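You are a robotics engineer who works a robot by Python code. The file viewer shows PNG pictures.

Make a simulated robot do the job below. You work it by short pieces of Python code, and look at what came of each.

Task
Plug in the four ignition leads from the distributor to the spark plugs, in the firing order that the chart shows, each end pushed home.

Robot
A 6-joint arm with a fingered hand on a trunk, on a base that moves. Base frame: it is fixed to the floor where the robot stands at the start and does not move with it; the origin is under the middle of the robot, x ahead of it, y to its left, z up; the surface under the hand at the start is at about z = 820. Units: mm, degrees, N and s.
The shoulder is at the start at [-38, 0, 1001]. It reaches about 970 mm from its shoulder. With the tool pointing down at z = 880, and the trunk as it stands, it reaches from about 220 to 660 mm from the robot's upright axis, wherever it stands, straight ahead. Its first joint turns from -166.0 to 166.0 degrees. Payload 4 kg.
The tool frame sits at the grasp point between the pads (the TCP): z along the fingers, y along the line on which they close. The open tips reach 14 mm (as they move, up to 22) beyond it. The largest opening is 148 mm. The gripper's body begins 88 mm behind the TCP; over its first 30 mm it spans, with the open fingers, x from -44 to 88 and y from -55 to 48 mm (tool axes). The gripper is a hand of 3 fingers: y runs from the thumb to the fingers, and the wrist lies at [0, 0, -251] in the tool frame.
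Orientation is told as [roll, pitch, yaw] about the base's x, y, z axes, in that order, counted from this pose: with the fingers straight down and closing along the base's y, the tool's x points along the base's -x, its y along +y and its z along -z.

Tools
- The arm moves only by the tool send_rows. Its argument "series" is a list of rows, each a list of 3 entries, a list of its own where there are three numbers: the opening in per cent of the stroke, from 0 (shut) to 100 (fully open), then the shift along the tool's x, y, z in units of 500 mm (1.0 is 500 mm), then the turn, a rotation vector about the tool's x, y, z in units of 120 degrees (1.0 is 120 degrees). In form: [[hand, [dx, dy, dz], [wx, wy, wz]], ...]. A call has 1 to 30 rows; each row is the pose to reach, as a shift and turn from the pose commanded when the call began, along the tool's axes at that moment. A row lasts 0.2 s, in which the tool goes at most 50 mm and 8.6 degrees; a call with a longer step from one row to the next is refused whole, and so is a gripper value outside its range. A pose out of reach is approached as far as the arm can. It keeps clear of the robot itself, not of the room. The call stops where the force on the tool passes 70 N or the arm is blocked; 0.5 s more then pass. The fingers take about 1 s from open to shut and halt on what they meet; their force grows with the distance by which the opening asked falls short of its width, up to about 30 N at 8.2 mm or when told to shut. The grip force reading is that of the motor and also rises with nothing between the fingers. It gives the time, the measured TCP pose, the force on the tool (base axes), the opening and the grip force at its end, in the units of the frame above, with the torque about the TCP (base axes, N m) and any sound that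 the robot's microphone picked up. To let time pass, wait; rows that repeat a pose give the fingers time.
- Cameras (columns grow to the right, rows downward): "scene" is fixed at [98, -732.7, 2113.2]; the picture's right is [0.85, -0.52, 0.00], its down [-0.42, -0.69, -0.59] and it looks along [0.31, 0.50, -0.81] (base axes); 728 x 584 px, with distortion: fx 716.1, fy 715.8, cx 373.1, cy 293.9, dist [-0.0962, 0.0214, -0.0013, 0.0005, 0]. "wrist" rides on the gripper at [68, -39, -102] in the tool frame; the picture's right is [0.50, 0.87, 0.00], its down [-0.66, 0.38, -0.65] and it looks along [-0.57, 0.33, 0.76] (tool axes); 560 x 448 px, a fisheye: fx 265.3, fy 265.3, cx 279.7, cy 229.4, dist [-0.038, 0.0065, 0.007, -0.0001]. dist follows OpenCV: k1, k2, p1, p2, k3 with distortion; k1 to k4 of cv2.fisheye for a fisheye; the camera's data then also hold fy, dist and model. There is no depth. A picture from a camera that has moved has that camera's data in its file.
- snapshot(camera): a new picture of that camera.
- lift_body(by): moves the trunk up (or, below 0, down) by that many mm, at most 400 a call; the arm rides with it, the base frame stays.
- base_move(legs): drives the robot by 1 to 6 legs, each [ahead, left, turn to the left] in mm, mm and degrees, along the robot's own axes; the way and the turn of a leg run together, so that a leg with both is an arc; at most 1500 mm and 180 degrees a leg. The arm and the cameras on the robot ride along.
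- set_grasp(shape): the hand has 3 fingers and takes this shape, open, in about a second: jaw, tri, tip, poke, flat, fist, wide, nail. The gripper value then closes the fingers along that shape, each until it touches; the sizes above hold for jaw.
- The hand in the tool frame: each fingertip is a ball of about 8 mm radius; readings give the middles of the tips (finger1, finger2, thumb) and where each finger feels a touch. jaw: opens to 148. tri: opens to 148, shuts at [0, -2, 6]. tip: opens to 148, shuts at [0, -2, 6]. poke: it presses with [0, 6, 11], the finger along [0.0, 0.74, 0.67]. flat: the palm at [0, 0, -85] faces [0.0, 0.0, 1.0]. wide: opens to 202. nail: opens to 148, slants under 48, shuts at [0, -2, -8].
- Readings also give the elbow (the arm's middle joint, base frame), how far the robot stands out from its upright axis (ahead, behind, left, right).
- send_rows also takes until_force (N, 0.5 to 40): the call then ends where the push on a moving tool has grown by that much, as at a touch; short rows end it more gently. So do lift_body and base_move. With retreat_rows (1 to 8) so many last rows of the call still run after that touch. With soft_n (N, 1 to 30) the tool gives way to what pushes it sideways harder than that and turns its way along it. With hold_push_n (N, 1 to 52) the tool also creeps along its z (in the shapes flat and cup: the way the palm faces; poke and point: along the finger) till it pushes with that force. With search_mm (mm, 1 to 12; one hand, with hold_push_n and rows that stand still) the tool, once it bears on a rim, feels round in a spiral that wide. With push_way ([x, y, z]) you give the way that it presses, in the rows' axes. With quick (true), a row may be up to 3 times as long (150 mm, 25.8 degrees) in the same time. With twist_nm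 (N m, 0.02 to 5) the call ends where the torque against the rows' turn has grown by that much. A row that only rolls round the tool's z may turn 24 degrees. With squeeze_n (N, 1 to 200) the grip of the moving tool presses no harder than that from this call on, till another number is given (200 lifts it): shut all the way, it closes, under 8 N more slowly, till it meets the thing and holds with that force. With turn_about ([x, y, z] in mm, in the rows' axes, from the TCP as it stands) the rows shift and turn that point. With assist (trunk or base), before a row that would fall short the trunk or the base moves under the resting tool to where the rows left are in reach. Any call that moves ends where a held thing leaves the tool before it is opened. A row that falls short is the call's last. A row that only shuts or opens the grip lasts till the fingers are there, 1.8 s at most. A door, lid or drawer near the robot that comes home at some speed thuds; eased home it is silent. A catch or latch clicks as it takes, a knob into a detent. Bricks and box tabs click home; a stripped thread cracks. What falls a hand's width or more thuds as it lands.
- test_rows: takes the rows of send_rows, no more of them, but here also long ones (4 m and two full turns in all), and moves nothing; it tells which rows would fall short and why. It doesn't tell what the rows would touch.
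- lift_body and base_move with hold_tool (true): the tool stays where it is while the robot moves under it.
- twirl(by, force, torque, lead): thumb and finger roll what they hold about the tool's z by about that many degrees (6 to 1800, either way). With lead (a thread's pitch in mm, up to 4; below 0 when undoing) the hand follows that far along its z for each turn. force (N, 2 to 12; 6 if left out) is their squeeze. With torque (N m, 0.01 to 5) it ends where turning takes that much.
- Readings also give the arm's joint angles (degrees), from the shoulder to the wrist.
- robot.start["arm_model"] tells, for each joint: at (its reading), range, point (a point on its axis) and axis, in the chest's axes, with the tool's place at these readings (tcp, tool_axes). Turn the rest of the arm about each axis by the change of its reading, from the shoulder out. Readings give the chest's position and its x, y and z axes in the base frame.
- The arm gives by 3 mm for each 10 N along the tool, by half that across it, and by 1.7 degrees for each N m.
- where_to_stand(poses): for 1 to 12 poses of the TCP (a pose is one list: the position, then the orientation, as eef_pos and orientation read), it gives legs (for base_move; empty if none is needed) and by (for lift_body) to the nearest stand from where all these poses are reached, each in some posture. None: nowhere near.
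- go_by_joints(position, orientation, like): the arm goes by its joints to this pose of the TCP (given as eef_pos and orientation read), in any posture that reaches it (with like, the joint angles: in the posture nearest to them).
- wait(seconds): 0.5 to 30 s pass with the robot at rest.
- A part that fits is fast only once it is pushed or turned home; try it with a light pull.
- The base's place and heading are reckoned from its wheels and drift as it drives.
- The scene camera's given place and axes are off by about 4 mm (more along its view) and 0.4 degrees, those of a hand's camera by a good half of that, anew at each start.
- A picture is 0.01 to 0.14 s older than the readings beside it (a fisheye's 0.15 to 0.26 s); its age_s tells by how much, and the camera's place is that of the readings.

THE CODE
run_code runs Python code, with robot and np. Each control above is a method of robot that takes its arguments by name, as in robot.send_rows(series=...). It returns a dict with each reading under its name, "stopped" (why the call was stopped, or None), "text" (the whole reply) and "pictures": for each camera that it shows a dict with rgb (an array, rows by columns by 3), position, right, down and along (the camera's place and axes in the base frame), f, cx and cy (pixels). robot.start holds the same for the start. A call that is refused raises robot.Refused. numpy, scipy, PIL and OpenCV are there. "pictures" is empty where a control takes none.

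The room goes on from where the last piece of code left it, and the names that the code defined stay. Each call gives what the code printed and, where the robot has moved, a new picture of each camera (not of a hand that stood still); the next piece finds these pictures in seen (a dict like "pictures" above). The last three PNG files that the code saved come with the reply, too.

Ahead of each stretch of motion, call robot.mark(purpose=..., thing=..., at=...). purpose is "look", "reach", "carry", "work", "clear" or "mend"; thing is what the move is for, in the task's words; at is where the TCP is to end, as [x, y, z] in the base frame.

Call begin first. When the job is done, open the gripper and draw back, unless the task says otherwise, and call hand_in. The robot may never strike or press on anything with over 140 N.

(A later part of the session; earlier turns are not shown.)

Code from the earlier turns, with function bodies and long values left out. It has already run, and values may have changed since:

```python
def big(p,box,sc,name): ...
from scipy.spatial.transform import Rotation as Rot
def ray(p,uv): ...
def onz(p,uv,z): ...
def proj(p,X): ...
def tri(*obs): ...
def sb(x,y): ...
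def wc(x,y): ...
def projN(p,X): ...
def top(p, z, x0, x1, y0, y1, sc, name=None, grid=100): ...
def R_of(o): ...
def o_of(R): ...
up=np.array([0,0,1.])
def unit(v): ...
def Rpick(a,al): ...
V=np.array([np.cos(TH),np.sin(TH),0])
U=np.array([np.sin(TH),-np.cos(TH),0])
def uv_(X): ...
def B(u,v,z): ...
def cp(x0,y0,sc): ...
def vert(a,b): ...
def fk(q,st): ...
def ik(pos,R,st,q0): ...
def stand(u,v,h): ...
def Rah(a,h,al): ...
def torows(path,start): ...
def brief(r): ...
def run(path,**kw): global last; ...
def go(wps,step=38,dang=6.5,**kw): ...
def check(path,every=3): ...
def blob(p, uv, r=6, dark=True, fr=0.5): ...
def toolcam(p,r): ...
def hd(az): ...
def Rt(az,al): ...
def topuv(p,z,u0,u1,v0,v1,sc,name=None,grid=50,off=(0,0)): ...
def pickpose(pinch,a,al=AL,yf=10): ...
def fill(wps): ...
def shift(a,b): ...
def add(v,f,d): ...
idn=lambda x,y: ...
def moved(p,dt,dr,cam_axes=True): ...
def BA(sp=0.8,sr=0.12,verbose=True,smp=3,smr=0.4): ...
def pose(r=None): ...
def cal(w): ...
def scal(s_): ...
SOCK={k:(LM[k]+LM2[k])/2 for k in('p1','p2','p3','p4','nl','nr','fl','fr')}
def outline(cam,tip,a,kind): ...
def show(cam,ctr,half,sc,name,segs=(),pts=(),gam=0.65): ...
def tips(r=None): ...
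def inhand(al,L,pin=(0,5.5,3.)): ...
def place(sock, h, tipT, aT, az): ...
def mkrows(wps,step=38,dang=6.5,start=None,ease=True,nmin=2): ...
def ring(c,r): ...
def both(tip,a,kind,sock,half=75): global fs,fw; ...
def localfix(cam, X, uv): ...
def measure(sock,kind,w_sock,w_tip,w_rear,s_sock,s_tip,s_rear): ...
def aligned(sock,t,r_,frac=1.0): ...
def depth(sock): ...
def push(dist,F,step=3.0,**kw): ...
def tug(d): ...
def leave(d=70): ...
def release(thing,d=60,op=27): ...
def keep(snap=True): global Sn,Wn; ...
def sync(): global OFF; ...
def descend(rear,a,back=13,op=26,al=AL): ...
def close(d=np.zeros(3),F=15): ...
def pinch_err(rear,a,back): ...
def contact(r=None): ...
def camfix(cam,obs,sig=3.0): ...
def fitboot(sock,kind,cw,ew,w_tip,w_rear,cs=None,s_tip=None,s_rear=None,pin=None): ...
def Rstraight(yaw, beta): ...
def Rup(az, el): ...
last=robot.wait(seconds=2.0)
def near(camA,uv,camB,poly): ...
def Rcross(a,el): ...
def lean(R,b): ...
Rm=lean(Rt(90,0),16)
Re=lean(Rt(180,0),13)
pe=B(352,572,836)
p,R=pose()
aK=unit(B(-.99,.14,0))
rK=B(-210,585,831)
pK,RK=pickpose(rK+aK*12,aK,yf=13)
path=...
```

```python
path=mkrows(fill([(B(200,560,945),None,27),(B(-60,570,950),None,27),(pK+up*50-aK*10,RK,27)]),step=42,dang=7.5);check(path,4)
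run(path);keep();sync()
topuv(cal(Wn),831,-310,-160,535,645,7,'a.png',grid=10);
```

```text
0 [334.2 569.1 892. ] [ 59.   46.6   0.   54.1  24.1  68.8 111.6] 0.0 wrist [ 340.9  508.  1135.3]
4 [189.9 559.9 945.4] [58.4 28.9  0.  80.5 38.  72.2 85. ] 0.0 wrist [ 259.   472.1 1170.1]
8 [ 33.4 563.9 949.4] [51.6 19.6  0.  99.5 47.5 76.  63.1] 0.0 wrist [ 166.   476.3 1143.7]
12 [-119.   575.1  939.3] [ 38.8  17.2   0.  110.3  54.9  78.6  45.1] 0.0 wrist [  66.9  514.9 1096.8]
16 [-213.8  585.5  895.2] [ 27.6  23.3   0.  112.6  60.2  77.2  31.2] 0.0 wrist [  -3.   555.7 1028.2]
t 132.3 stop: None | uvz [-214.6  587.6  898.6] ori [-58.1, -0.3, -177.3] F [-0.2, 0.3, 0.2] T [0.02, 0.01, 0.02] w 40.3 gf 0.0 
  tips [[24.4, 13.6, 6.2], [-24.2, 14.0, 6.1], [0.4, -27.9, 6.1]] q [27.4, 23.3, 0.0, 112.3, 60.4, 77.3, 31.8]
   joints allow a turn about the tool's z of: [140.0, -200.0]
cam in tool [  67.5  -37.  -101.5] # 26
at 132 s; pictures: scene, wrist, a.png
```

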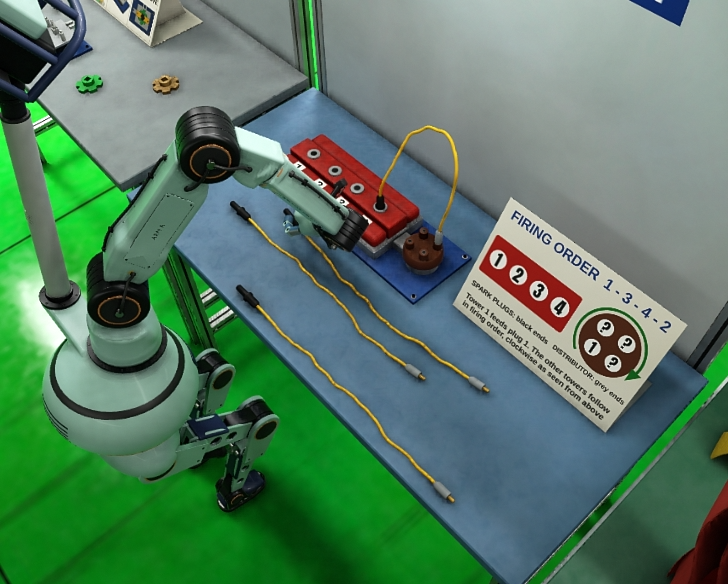

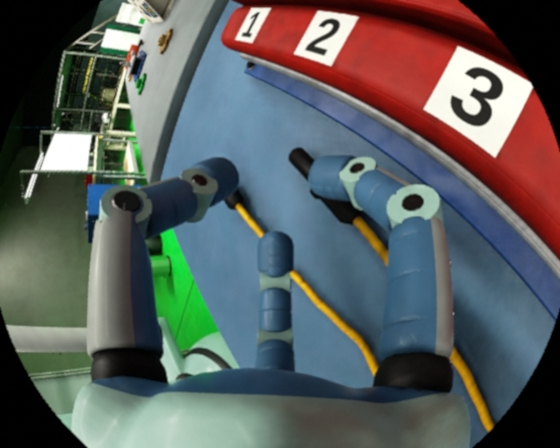

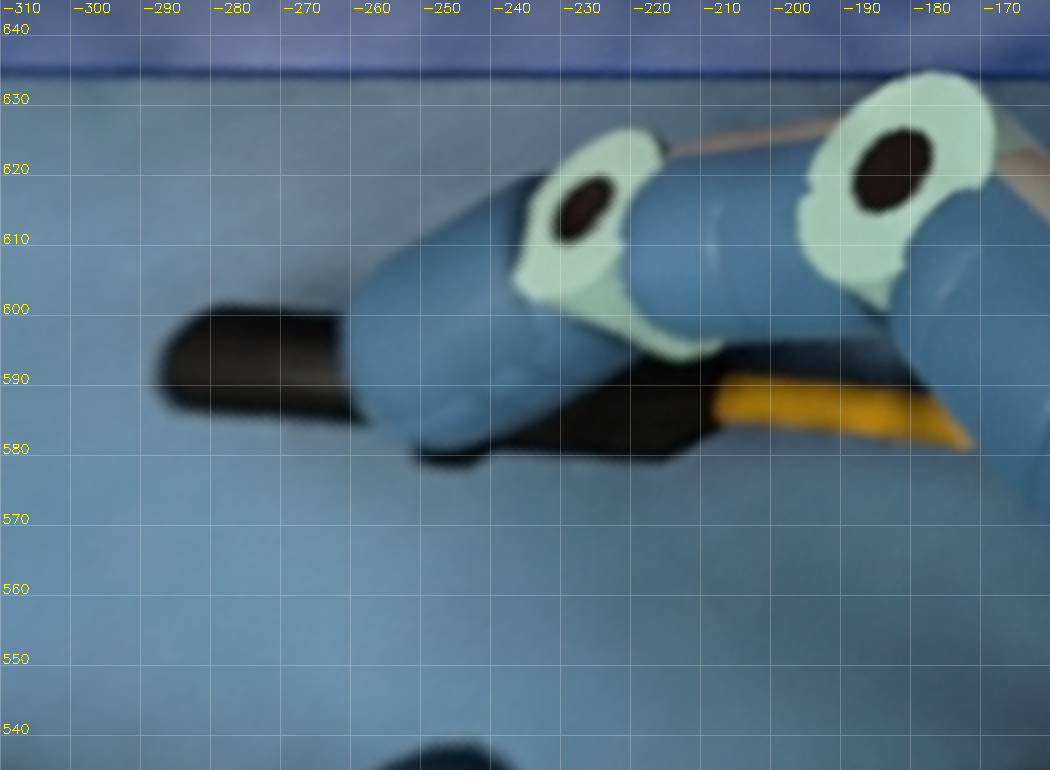

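```python
aK=unit(B(-.994,.11,0));rK=B(-206.5,588.3,831)
descend(rK,aK,back=12,op=26);keep();sync()
aK=unit(B(-.997,.078,0))
f_=show(cal(Wn),rK+aK*30,85,6,'c.png',outline(cal(Wn),rK+71.5*aK,aK,'k'),tips());
```

```text
t 135.3 stop: stopped in row 8: the force on the tool changed by as much as was asked; the commanded pose now lies on the row's line, as far along as the tool got | uvz [-219.3  588.3  842.1] ori [-58.4, 0.4, -175.2] F [-1.4, 0.8, -0.2] T [-0.03, -0.02, -0.03] w 40.5 gf 0.1 
  tips [[23.2, 12.7, 5.2], [-24.2, 14.0, 6.1], [0.4, -27.9, 6.1]] q [25.9, 30.2, 0.0, 111.3, 61.5, 74.4, 25.6]
   touch: [[48.4, 26.6, -16.5], -, -]
   joints allow a turn about the tool's z of: [140.0, -190.0]
   stopped in row 8: the force on the tool changed by as much as was asked; the commanded pose now lies on the row's line, as far along as the tool got
cam in tool [  68.7  -42.1 -102.4] # 27
at 135 s; pictures: scene, wrist, c.png
```

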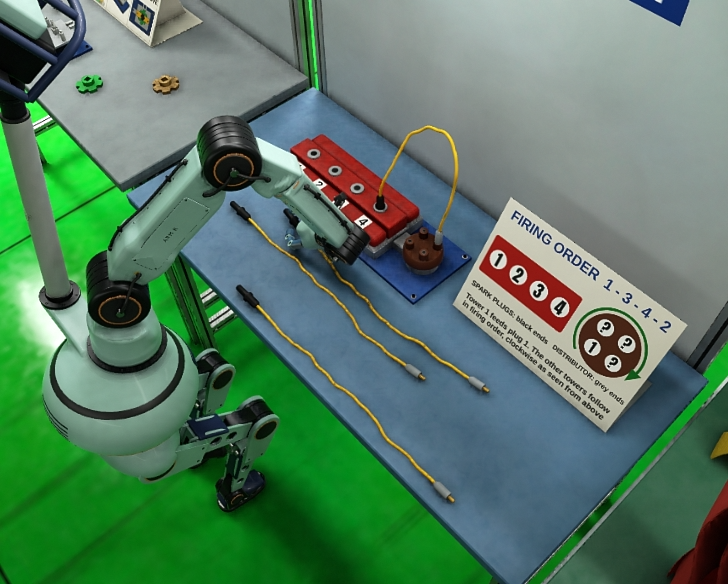

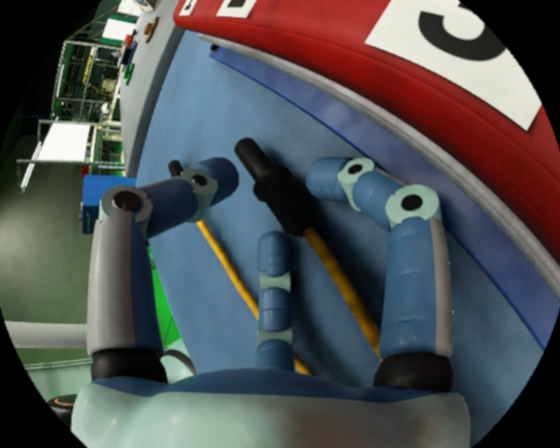

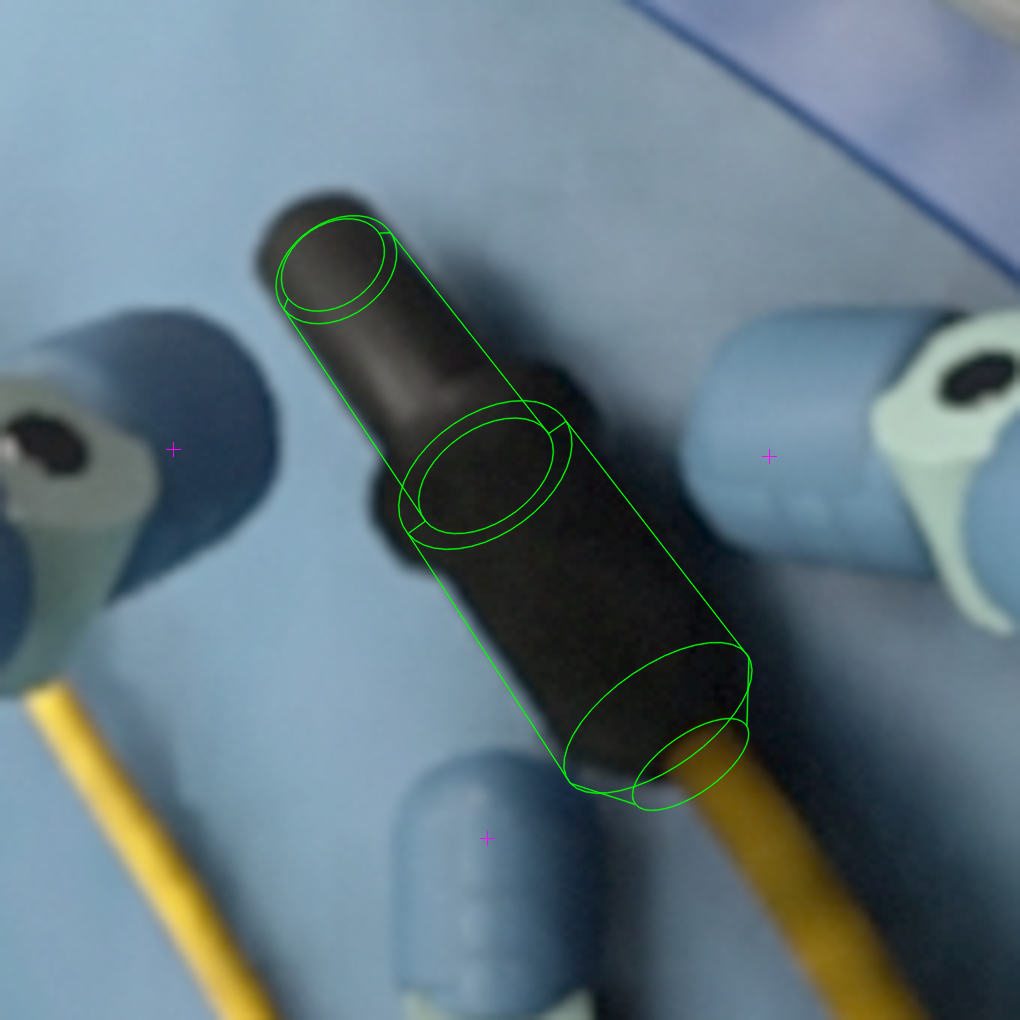

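```python
e=pinch_err(B(-207.5,589,831),aK,12)
close(np.clip(e,-2.5,2.5)-up*0.5)
def offs():
    try: print('pad offsets',[(c-np.array(t)).round(1).tolist() for c,t in zip(contact(),last['fingertips'])])
    except Exception as ex: print('no touch')
offs()
tipK,aTK=np.array([1.,-23.5,55.5]),unit([0.01,-.53,.848])
if last['gripper_width']>22 and len(contact())==3:
    p,R=pose();ph,Rh=place(SOCK['p3'],20,tipK,aTK,70)
    robot.mark(purpose="carry",thing="black end to spark plug 3",at=ph.tolist())
    run(mkrows(fill([(p+up*40-V*5,R,0),(B(-195,640,985),None,0),(ph,Rh,0)]),step=34,dang=7));keep();sync();offs()
    p,R=pose();both(p+R@tipK,R@aTK,'k',SOCK['p3'])
```

```text
pinch error [-1.2  1.5  0. ]
t 137.4 stop: None | uvz [-220.3  592.3  841.5] ori [-58.4, 0.4, -175.2] F [-0.6, 0.5, 0.5] T [-0.01, 0.0, 0.03] w 15.0 gf 10.3 
  tips [[13.7, 7.1, 5.8], [-15.1, 7.0, 6.6], [0.9, -12.5, 5.3]] q [25.7, 31.0, 0.0, 110.7, 61.7, 74.3, 25.5]
   touch: [[9.3, 8.1, 6.7], [-9.2, 7.1, 5.7], [0.9, -7.6, 8.9]]
   joints allow a turn about the tool's z of: [140.0, -190.0]
pad offsets [[-4.4, 1.0, 0.9], [5.9, 0.1, -0.9], [0.0, 4.9, 3.6]]
at 137 s; pictures: scene, wrist
```

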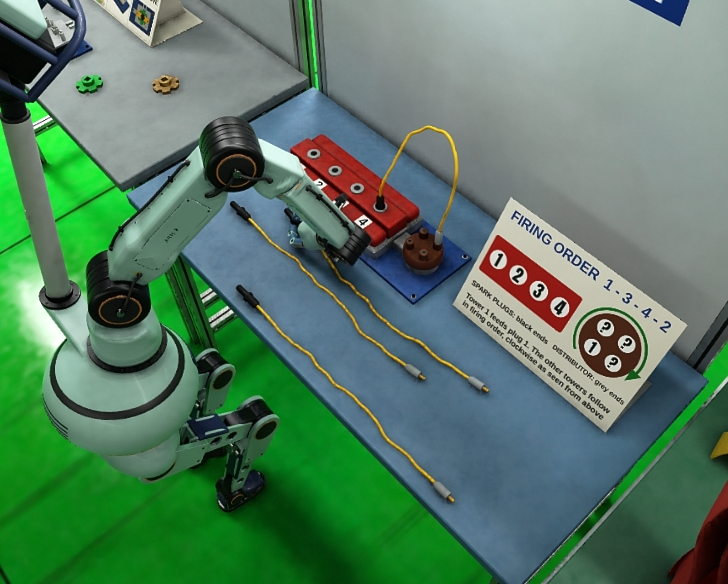

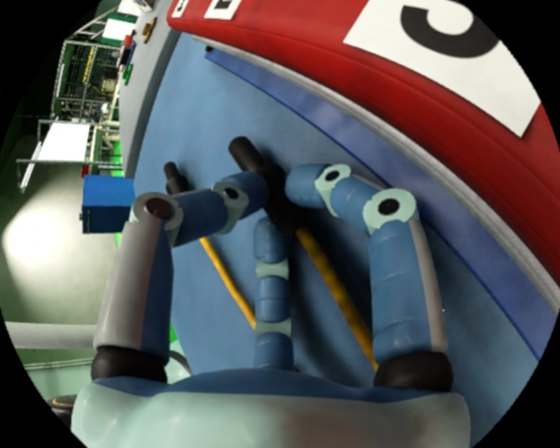

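```python
p,R=pose();ph,Rh=place(SOCK['p3'],20,tipK,aTK,70)
robot.mark(purpose="carry",thing="black end to spark plug 3",at=ph.tolist())
run(mkrows(fill([(p+up*40-V*5,R,0),(B(-195,640,985),None,0),(ph,Rh,0)]),step=36,dang=7.6));keep();sync();offs()
p,R=pose();both(p+R@tipK,R@aTK,'k',SOCK['p3'])
```

```text
t 141.1 stop: None | uvz [-174.   725.6  979.2] ori [31.9, -0.7, -149.2] F [-0.6, 0.1, -0.9] T [0.09, -0.02, -0.01] w 14.9 gf 15.0 
  tips [[14.1, 7.7, 5.7], [-15.1, 7.0, 6.6], [0.6, -9.4, 4.1]] q [-10.1, 18.7, 0.0, 86.0, -37.8, 64.3, 96.7]
   touch: [[8.7, 5.9, 5.5], [-10.0, 7.7, 5.9], [-0.2, -5.2, 8.2]]
   joints allow a turn about the tool's z of: [70.0, -270.0]
cam in tool [  66.4  -39.3 -100.4] # 28
pad offsets [[-5.4, -1.8, -0.2], [5.1, 0.7, -0.7], [-0.8, 4.2, 4.1]]
at 141 s; pictures: scene, wrist, a.png, b.png
```

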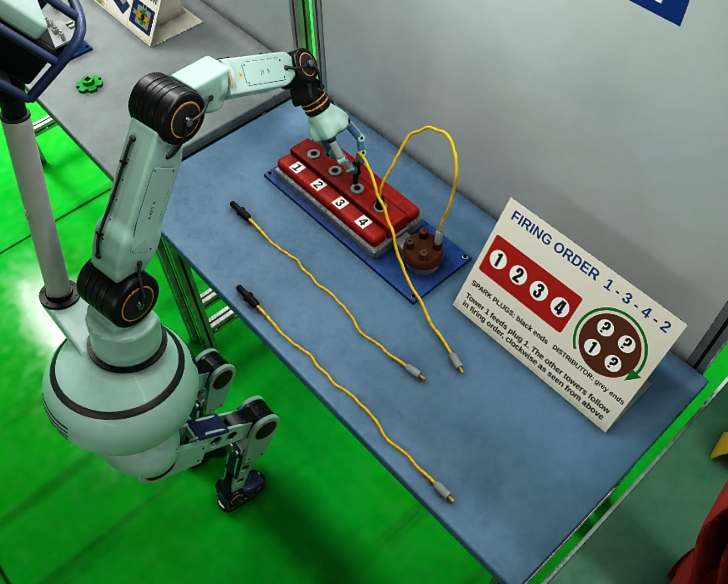

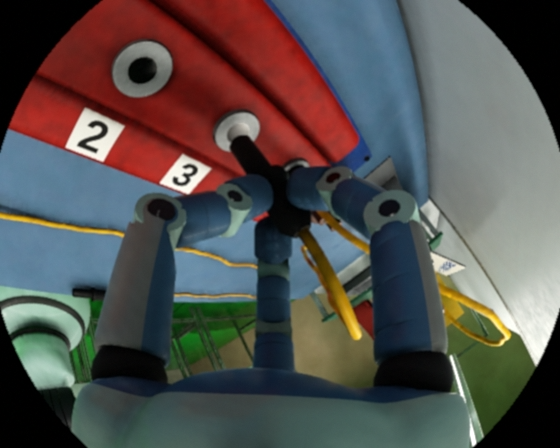

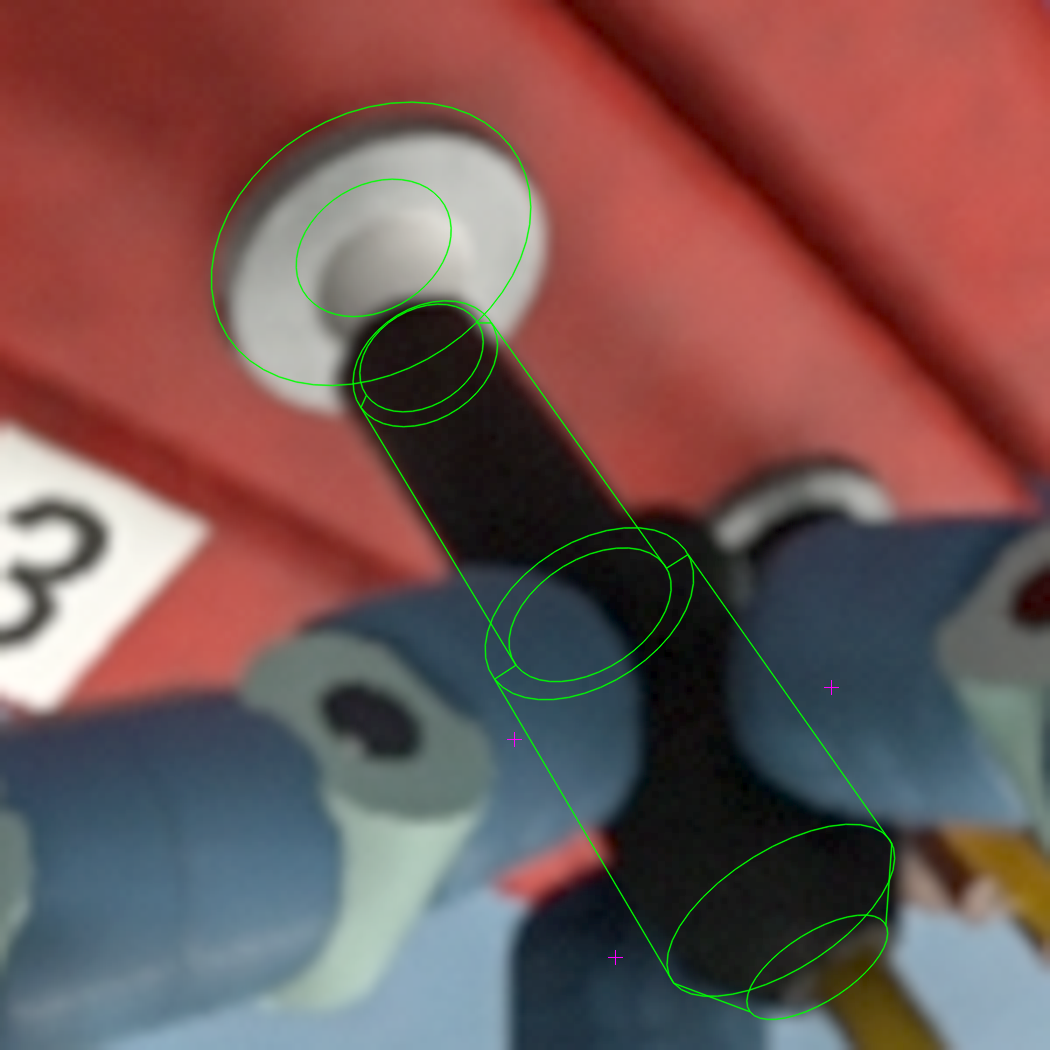

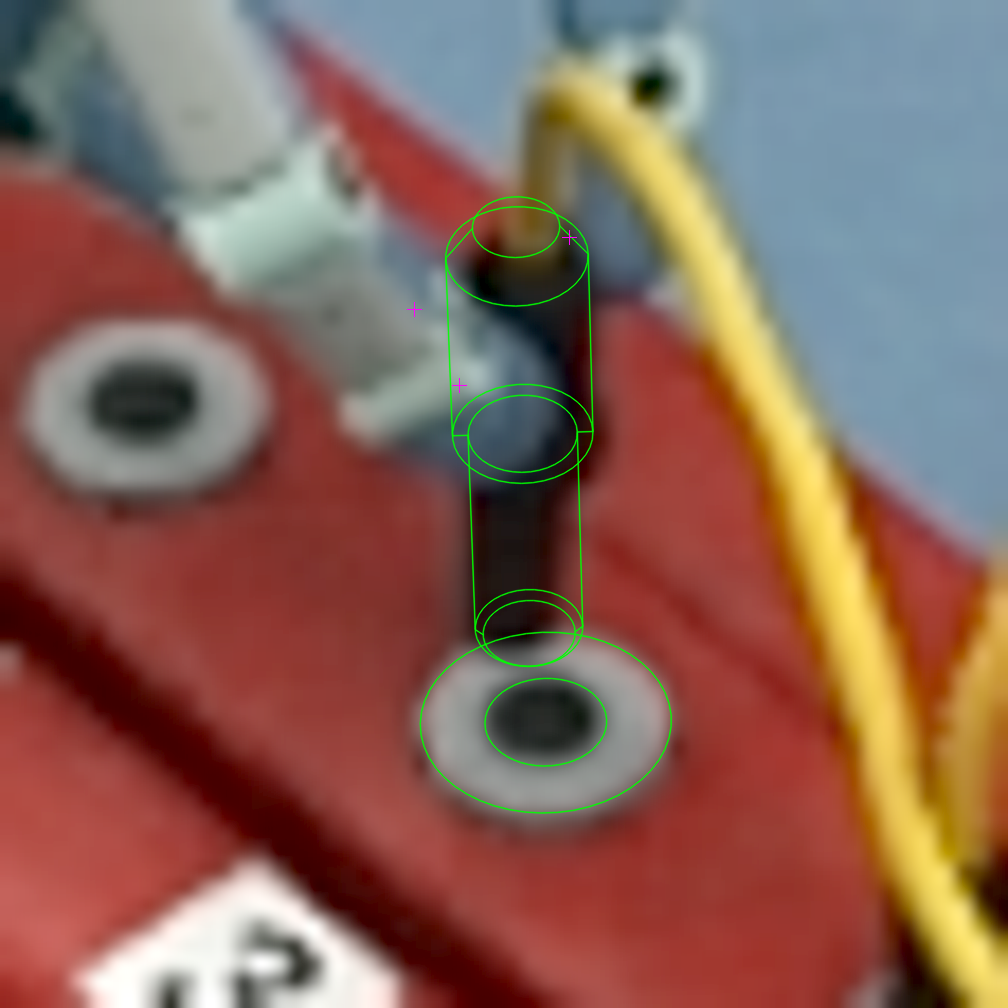

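```python
t_,r_,cw,cs=measure(SOCK['p3'],'k',(391,275),(416,358),(852,975),(546,724),(506,614),(540,250))
show(cw,t_-unit(t_-r_)*25,75,7,'a.png',outline(cw,t_,unit(t_-r_),'k')+[ring(SOCK['p3'],8),ring(SOCK['p3'],16.5)]);
at,tT=aligned(SOCK['p3'],t_,r_)
robot.mark(purpose="work",thing="black end into spark plug 3",at=at(-36)[0].tolist())
run([at(h) for h in (14,9,5,2,-2,-6,-10,-14,-18,-22)],until_force=5);depth(SOCK['p3'])
```

```text
cam shifts [-2.3  0.7 -2. ] [-0.2  0.1  0.2]
tip-sock [-5.3 -1.2 17.5] [0.4, 0.4] rear-sock [ 2.6 -0.6 87.1] [0.1, 0.1] len 70.0 lean deg [-6.4 -0.5]
tip in tool [  1.8 -24.4  52.5] rear in tool [-1.1 18.8 -2.5]
t 143.5 stop: stopped in row 9: the force on the tool changed by as much as was asked; the commanded pose now lies on the row's line, as far along as the tool got | uvz [-174.3  725.1  947.5] ori [38.2, -2.7, -149.4] F [-0.7, 0.2, -2.2] T [0.09, 0.04, 0.03] w 14.2 gf 15.0 
  tips [[14.1, 7.7, 5.7], [-15.2, 8.2, 6.5], [0.6, -9.4, 4.1]] q [-12.7, 22.2, 0.0, 88.3, -46.2, 64.3, 105.0]
   touch: [[9.8, 8.3, 6.3], [-10.3, 8.2, 5.4], [0.8, -6.1, 7.4]]
   joints allow a turn about the tool's z of: [60.0, -270.0]
   stopped in row 9: the force on the tool changed by as much as was asked; the commanded pose now lies on the row's line, as far along as the tool got
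   tip rel socket [ -0.   -0.2 -12. ]
at 144 s; pictures: scene, wrist, a.png
```

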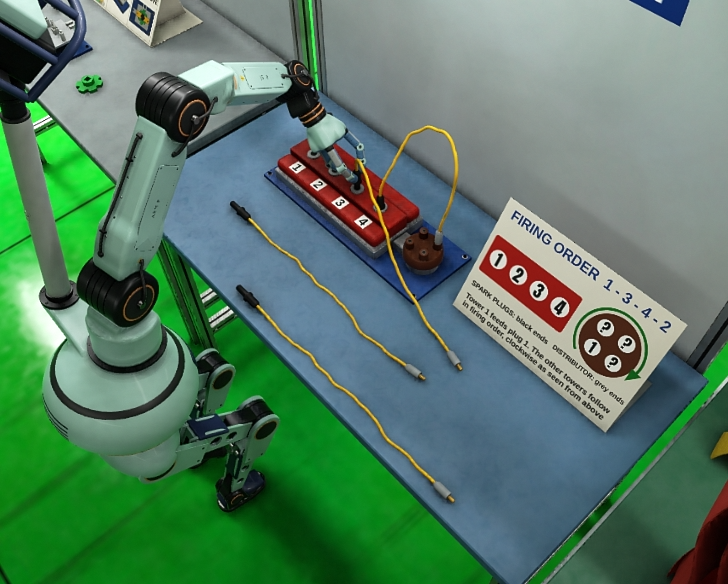

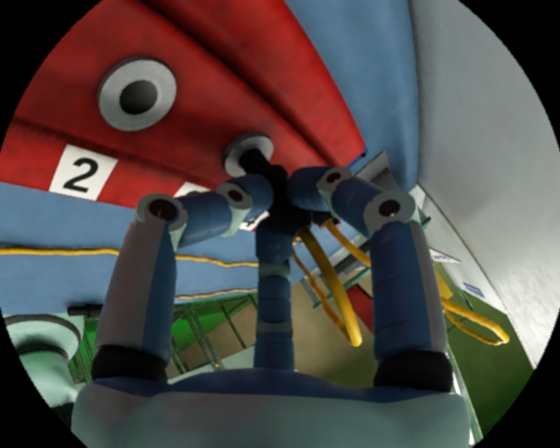

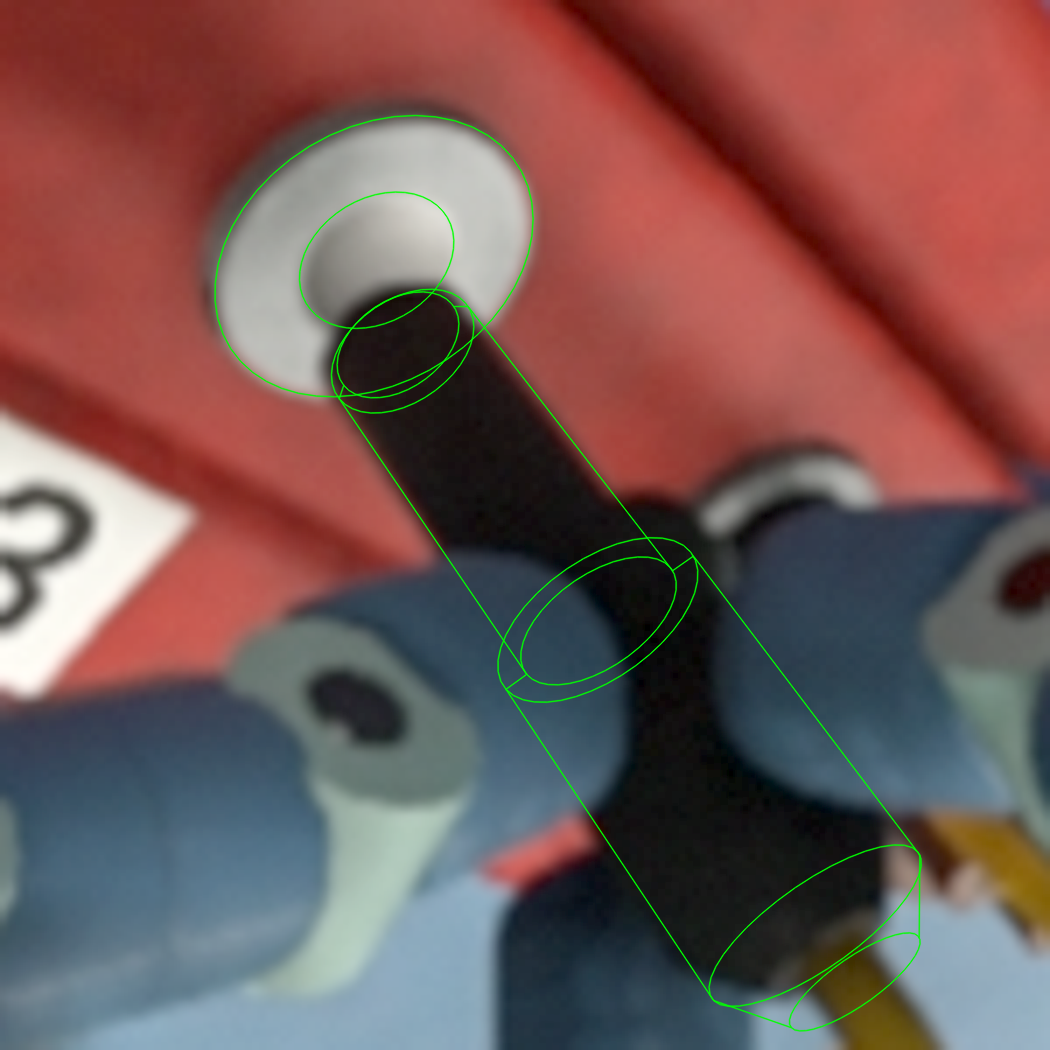

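```python
def home(sock,dist):
    r=push(dist,22);depth(sock)
    if 'snap' in r['text']:
        tug(min((r['ft_force'][2]+4.8)/1.55,14));depth(sock)
home(SOCK['p3'],31)
```

```text
t 146.2 stop: None | uvz [-175.   724.   925.3] ori [38.8, -2.1, -148.8] F [-0.7, 0.6, 12.8] T [-0.02, -0.05, -0.03] w 15.4 gf 15.0 
  tips [[12.8, 11.7, 5.6], [-14.1, 10.2, 5.5], [-0.2, -8.4, 3.1]] q [-12.8, 23.6, 0.0, 90.7, -48.6, 61.5, 108.5]
   touch: [[8.9, 9.3, 7.1], [-9.8, 9.9, 5.8], [-1.8, -3.7, 8.2]]
   joints allow a turn about the tool's z of: [60.0, -280.0]
   heard: snap
   tip rel socket [ -0.5  -0.4 -34. ]
t 147.0 stop: None | uvz [-172.7  724.5  927.8] ori [38.5, -2.4, -148.9] F [-1.7, -0.3, -5.9] T [0.12, 0.09, 0.04] w 15.0 gf 14.7 
  tips [[12.2, 7.3, 5.3], [-15.7, 7.9, 5.2], [0.1, -10.4, 4.5]] q [-12.6, 23.4, 0.0, 90.2, -47.7, 61.9, 107.3]
   touch: [[8.6, 8.4, 6.5], [-10.6, 7.8, 5.9], [-1.1, -7.2, 8.9]]
   joints allow a turn about the tool's z of: [60.0, -280.0]
   tip rel socket [  1.7  -0.3 -31.6]
at 147 s; pictures: scene, wrist
```

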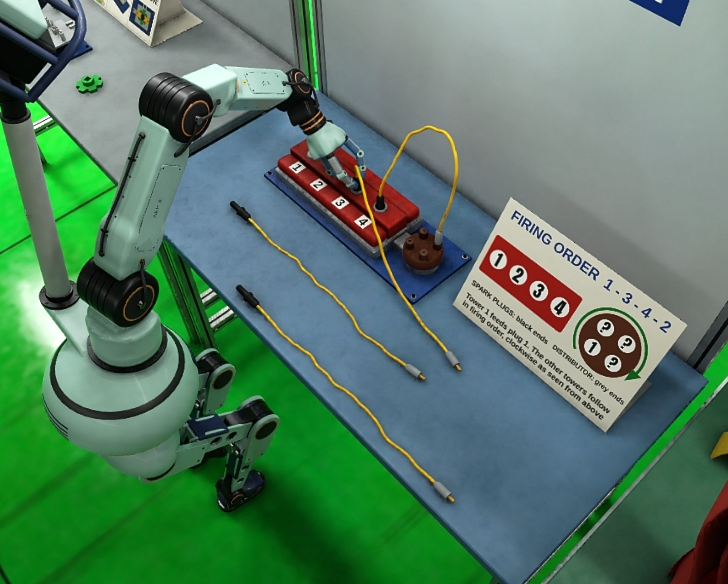

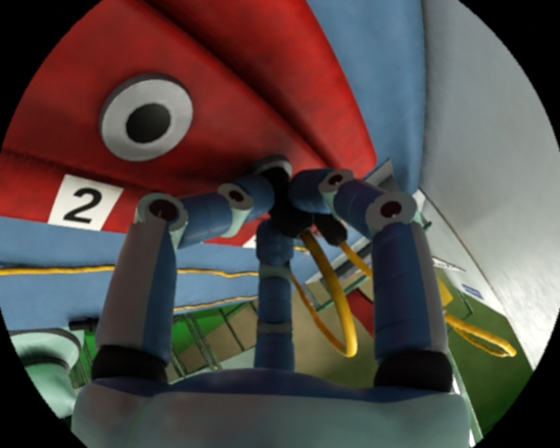

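```python
release("black end in spark plug 3")
keep();sync()
topuv(scal(Sn),830,160,380,480,680,5,'a.png',grid=20);
```

```text
t 149.9 stop: None | uvz [-209.6  715.3  988.5] ori [38.3, -2.3, -148.9] F [-0.4, 1.8, 0.2] T [0.01, 0.0, -0.02] w 40.1 gf 0.1 
  tips [[24.0, 14.0, 6.0], [-25.3, 13.8, 6.1], [0.1, -27.9, 5.5]] q [-17.1, 19.5, 0.0, 86.5, -45.1, 70.1, 104.6]
   joints allow a turn about the tool's z of: [60.0, -270.0]
cam in tool [  68.8  -40.1 -101.1] # 29
at 150 s; pictures: scene, wrist, a.png
```

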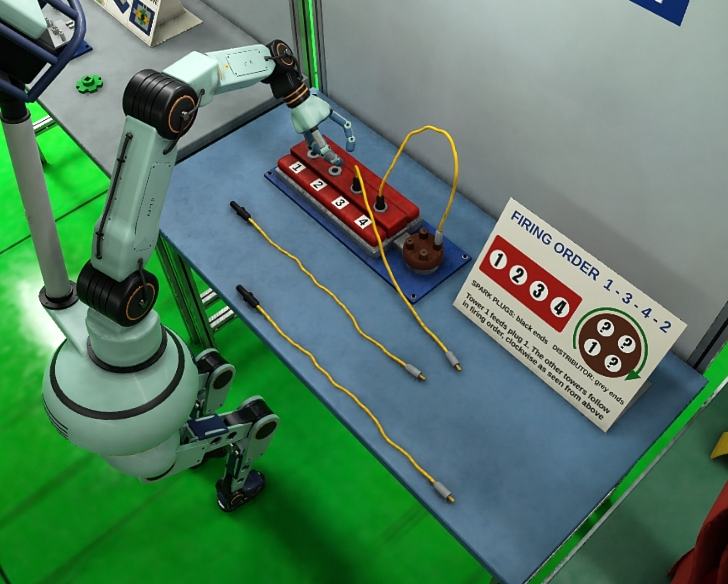

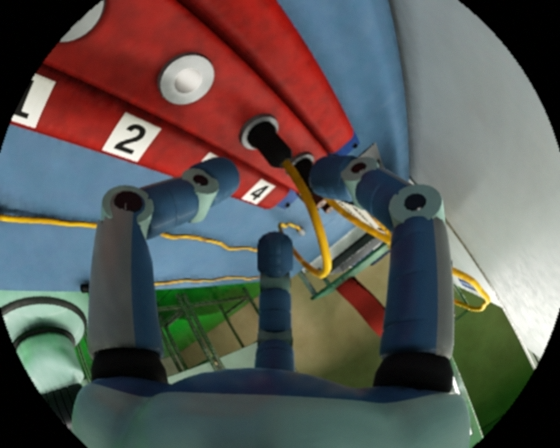

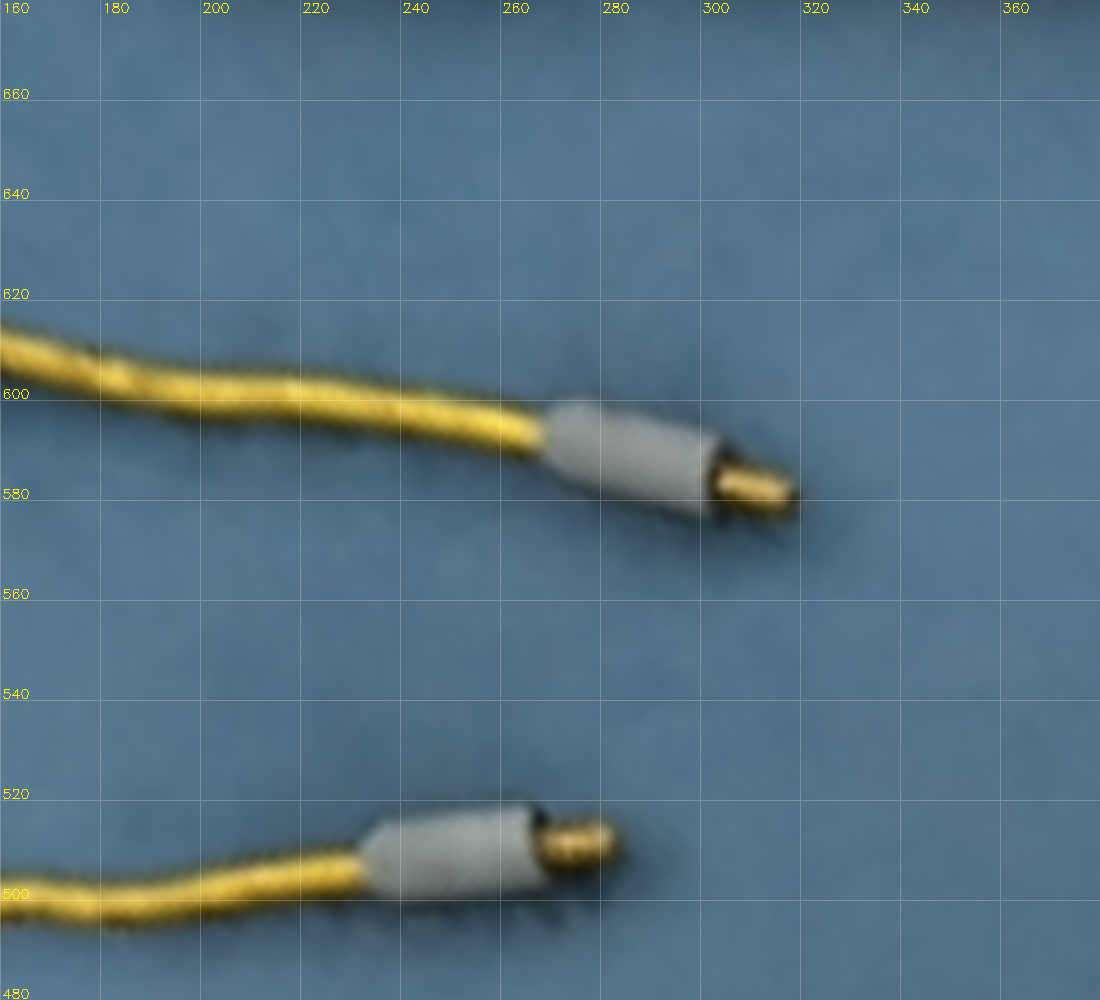

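```python
aG=unit(B(.973,-.23,0));rG=B(263,595,830.5)
pG,RG=pickpose(rG+13*aG,aG,yf=13)
robot.mark(purpose="reach",thing="grey end of the lead from plug 3",at=pG.tolist())
path=mkrows(fill([(B(-205,650,1060),None,27),(B(0,580,1085),None,27),(pG+up*42-aG*4,RG,26)]),step=40,dang=7.5);check(path,4)
run(path);keep();sync()
topuv(cal(Wn),830.5,220,340,550,640,9,'a.png',grid=10);
```

```text
0 [-211.8  703.5 1001.9] [-17.5  17.2   0.   87.1 -43.7  71.9  99.8] 0.0 wrist [-359.2  660.9 1200.6]
4 [-185.2  636.6 1068.2] [-15.4   7.7   0.   88.9 -37.1  82.   63.2] 0.0 wrist [-326.9  626.1 1275.2]
8 [ -54.5  592.6 1083.4] [  1.4   3.3   0.   93.  -36.4  80.   20.7] 0.0 wrist [-201.6  614.8 1285.6]
12 [  60.8  571.  1074.4] [ 14.9   6.8   0.   92.7 -41.   75.4 -15.5] 0.0 wrist [-101.3  618.1 1260.1]
16 [ 163.4  569.7 1011.5] [ 23.5  16.7   0.   93.5 -51.4  65.1 -39.6] 0.0 wrist [ -19.6  627.5 1173.2]
20 [259.4 587.9 905.9] [ 29.1  33.1   0.   89.5 -67.5  55.  -54.3] 0.0 wrist [  55.2  639.3 1042.4]
22 [273.5 592.5 886.7] [ 29.8  36.3   0.   88.  -70.2  53.8 -56.3] 0.0 wrist [  66.4  641.5 1019.7]
t 155.0 stop: None | uvz [273.5 588.1 887.1] ori [-58.2, 0.0, -2.4] F [-0.5, -0.5, 0.3] T [0.03, 0.01, -0.05] w 39.4 gf 0.0 
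  tips [[24.1, 13.7, 5.3], [-24.5, 12.7, 5.9], [-0.1, -27.7, 5.8]] q [29.8, 36.1, 0.0, 88.7, -70.7, 53.8, -55.6]
   joints allow a turn about the tool's z of: [220.0, -110.0]
cam in tool [  68.5  -39.9 -102.1] # 30
at 155 s; pictures: scene, wrist, a.png
```

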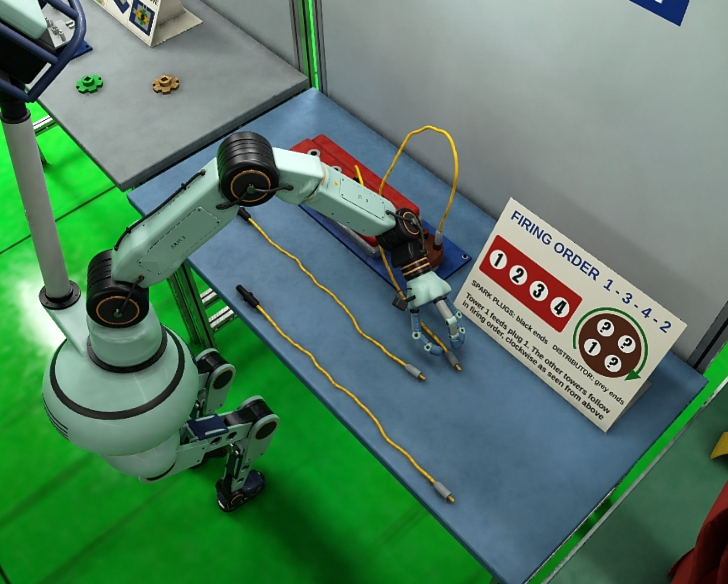

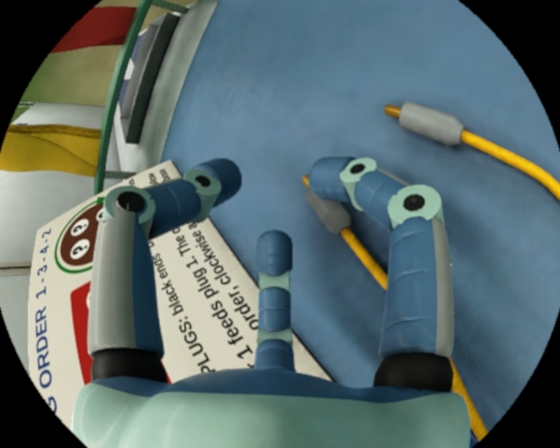

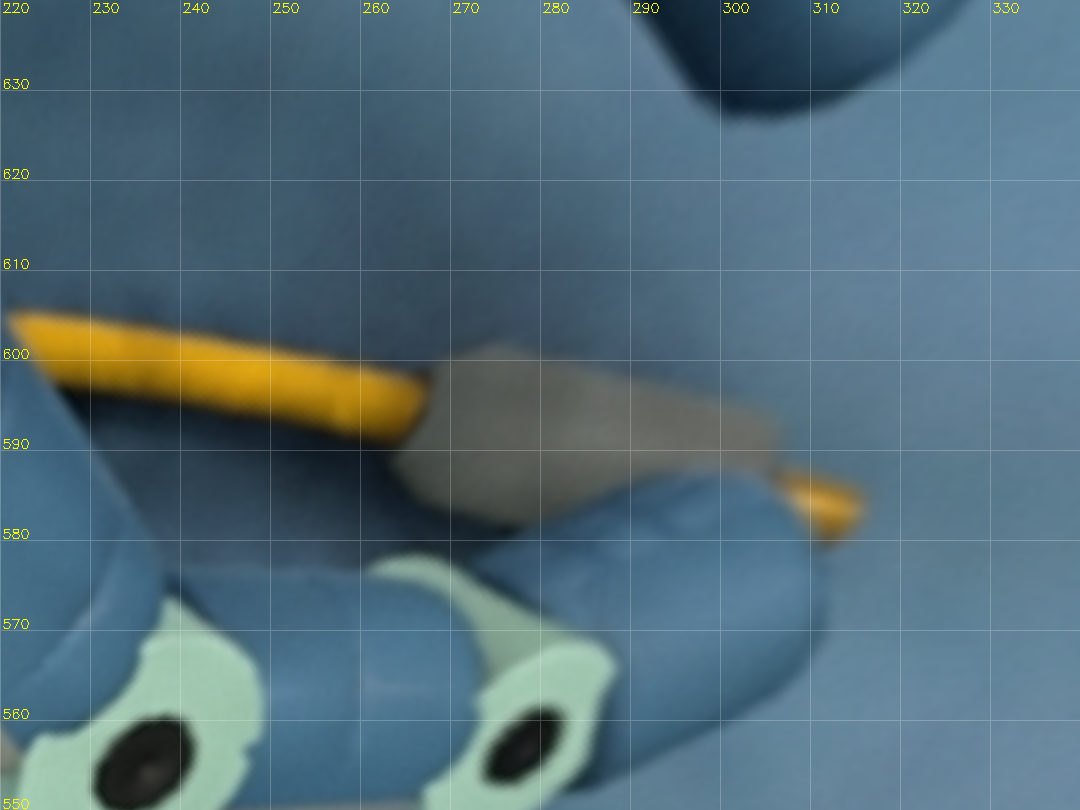

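```python
aG=unit(B(.976,-.22,0));rG=B(265,594,830.5)
descend(rG,aG,back=13);keep();sync()
f_=show(cal(Wn),rG+aG*22,80,6,'c.png',outline(cal(Wn),rG+50.5*aG,aG,'g'),tips());
e=pinch_err(rG,aG,12.5)
```

```text
t 157.6 stop: stopped in row 7: the force on the tool changed by as much as was asked; the commanded pose now lies on the row's line, as far along as the tool got | uvz [278.3 593.2 845. ] ori [-58.2, 0.1, -1.9] F [0.0, -0.5, 1.7] T [0.02, 0.01, -0.01] w 37.9 gf 0.1 
  tips [[23.1, 13.2, 5.9], [-24.5, 12.7, 5.9], [0.6, -28.3, 6.1]] q [29.7, 41.0, 0.0, 87.5, -73.6, 52.4, -51.3]
   touch: [[25.6, 20.4, 11.2], [-27.2, 19.7, 10.8], -]
   joints allow a turn about the tool's z of: [220.0, -120.0]
   stopped in row 7: the force on the tool changed by as much as was asked; the commanded pose now lies on the row's line, as far along as the tool got
cam in tool [  67.5  -38.2 -100.8] # 31
pinch error [-0.1 -3.3  0. ]
at 158 s; pictures: scene, wrist, c.png
```

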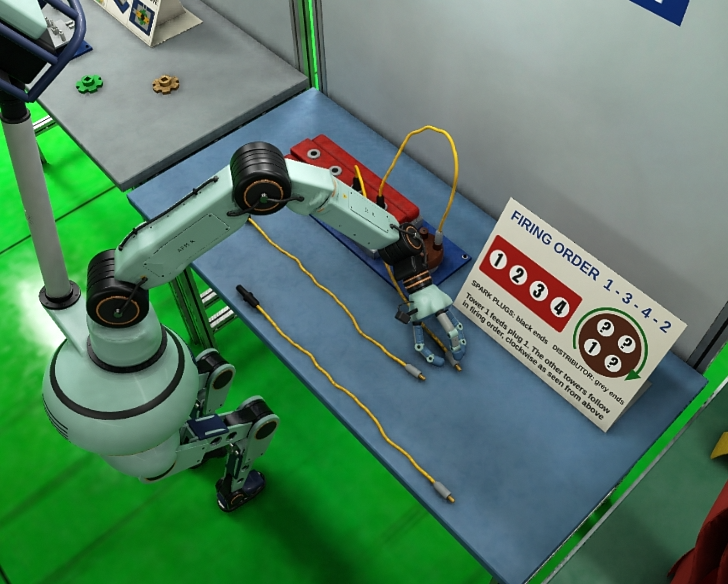

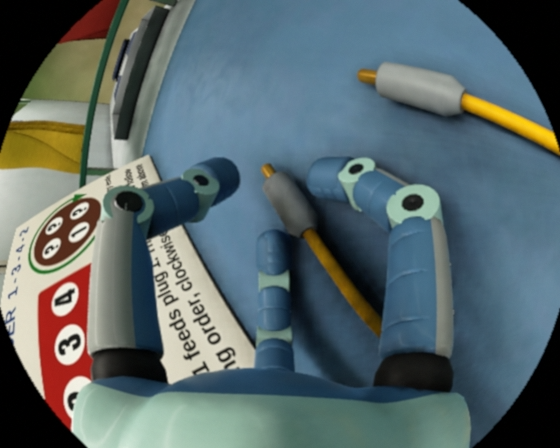

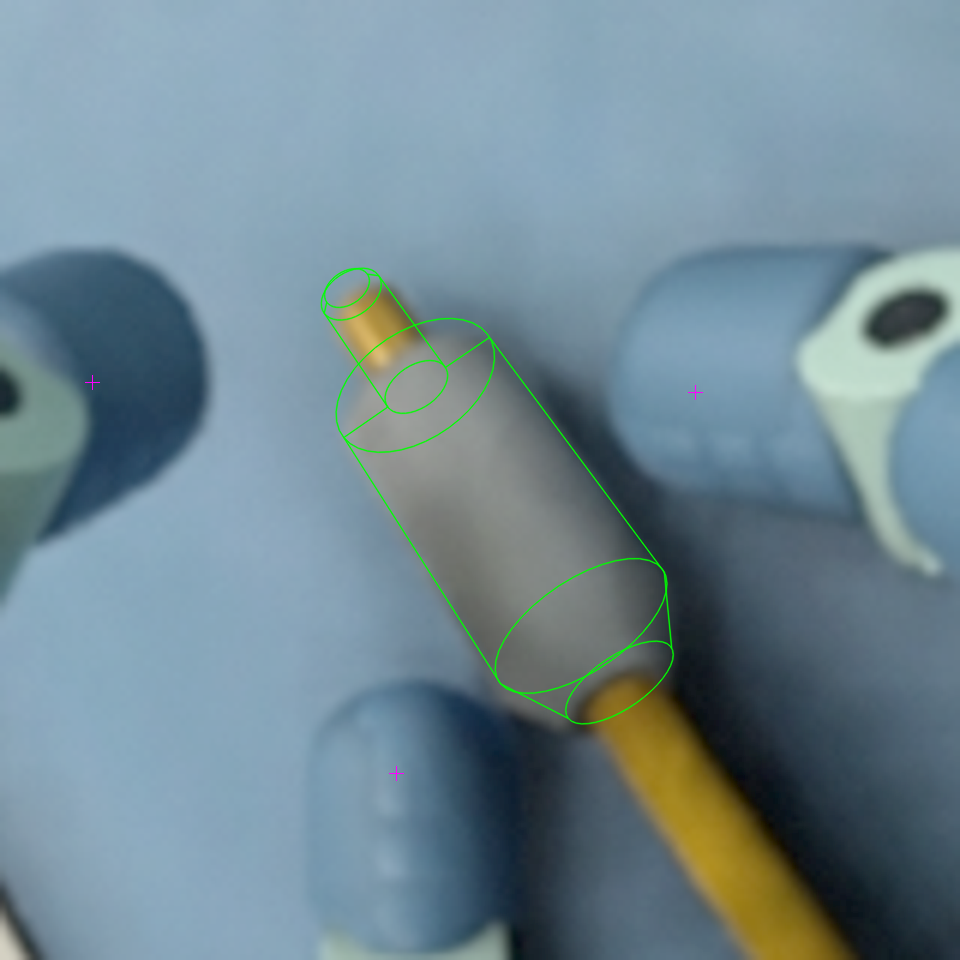

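```python
close(np.clip(e,-3,3));offs()
tipG,aTG=np.array([0.5,-11.5,36.]),unit([0.01,-.52,.854])
p,R=pose();ph,Rh=place(SOCK['fl'],22,tipG,aTG,20)
path=mkrows(fill([(p+up*35,R,0),(B(200,565,1010),None,0),(B(80,590,1070),None,0),(B(40,680,1010),None,0),(ph,Rh,0)]),step=38,dang=7.6);check(path,3)
if len(contact())==3:
    robot.mark(purpose="carry",thing="grey end to the far left tower (plug 3)",at=ph.tolist())
    run(path);keep();sync();offs()
    fa=show(cal(Wn),SOCK['fl']+V*-15+U*10,85,6,'a.png',[ring(SOCK[k],10) for k in('nl','nr','fl','fr')],gam=0.6)
    fb=show(cal(Wn),(270,190),58,9,'b.png',gam=0.55)
    p,R=pose();fs=show(scal(Sn),p+R@tipG+up*20,28,18,'c.png',outline(scal(Sn),p+R@tipG,R@aTG,'g')+[ring(SOCK['fl'],10)])
```

```text
t 158.8 stop: None | uvz [280.4 589.7 839. ] ori [-58.2, 0.1, -1.9] F [-0.4, -0.2, -0.7] T [0.04, 0.01, -0.01] w 25.6 gf 15.3 
  tips [[14.8, 3.8, 1.9], [-12.3, 2.9, 1.8], [-0.3, -10.0, 0.5]] q [30.0, 41.0, 0.0, 88.1, -74.3, 52.0, -50.4]
   touch: [[8.3, 4.8, 2.6], [-7.5, 4.6, 1.6], [1.0, -4.0, 4.2]]
   joints allow a turn about the tool's z of: [220.0, -120.0]
pad offsets [[-6.5, 1.0, 0.7], [4.8, 1.7, -0.2], [1.3, 6.0, 3.7]]
0 [280.4 589.7 857.9] [ 30.3  39.2   0.   88.1 -73.1  52.4 -52.8] 0.0 wrist [ 72.5 637.5 990.2]
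3 [256.6 576.9 945.3] [ 32.4  27.7   0.   86.9 -52.5  54.3 -60.5] 0.0 wrist [  76.5  628.4 1112.3]
6 [ 200.8  564.9 1009.3] [ 33.3  17.2   0.   87.3 -33.5  59.2 -59.4] 0.0 wrist [  57.7  603.8 1211.8]
9 [ 123.4  580.5 1057.7] [ 30.8   9.4   0.   86.4 -18.9  64.8 -49.5] 0.0 wrist [  16.9  590.4 1284.8]
12 [  62.1  606.2 1061.3] [ 28.5   4.5   0.   90.7  -7.7  60.3 -34.7] 0.0 wrist [ -13.4  574.5 1298.5]
15 [  39.3  684.  1007. ] [ 25.8  10.4   0.   92.1   1.5  44.9 -19.7] 0.0 wrist [ -15.2  604.2 1238.7]
18 [ 34.7 739.7 961.9] [ 24.7  15.9   0.   94.2  11.5  29.1 -12.4] 0.0 wrist [ -12.1  619.6 1177.3]
19 [ 34.9 742.4 959.6] [ 24.7  16.2   0.   94.3  12.2  28.3 -12.3] 0.0 wrist [ -11.8  620.4 1173.9]
t 162.2 stop: stopped in row 15: the held thing left the tool; the commanded pose is now the measured one | uvz [  55.4  615.9 1052.2] ori [7.3, -17.6, -72.9] F [-0.1, -0.5, -0.2] T [0.03, -0.02, 0.02] w 25.8 gf 11.5 
  tips [[14.8, 3.8, 1.9], [-13.4, 3.5, 2.0], [-0.5, -12.1, 0.7]] q [27.8, 5.1, 0.0, 91.3, -6.3, 58.0, -31.2]
   touch: [[7.6, 5.2, 2.1], [-7.5, 6.0, 4.3], -]
   joints allow a turn about the tool's z of: [200.0, -140.0]
   stopped in row 15: the held thing left the tool; the commanded pose is now the measured one
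cam in tool [  66.9  -36.1 -103.4] # 32
pad offsets [[-7.2, 1.4, 0.2], [5.9, 2.5, 2.3]]
at 163 s; pictures: scene, wrist, a.png, b.png, c.png
```

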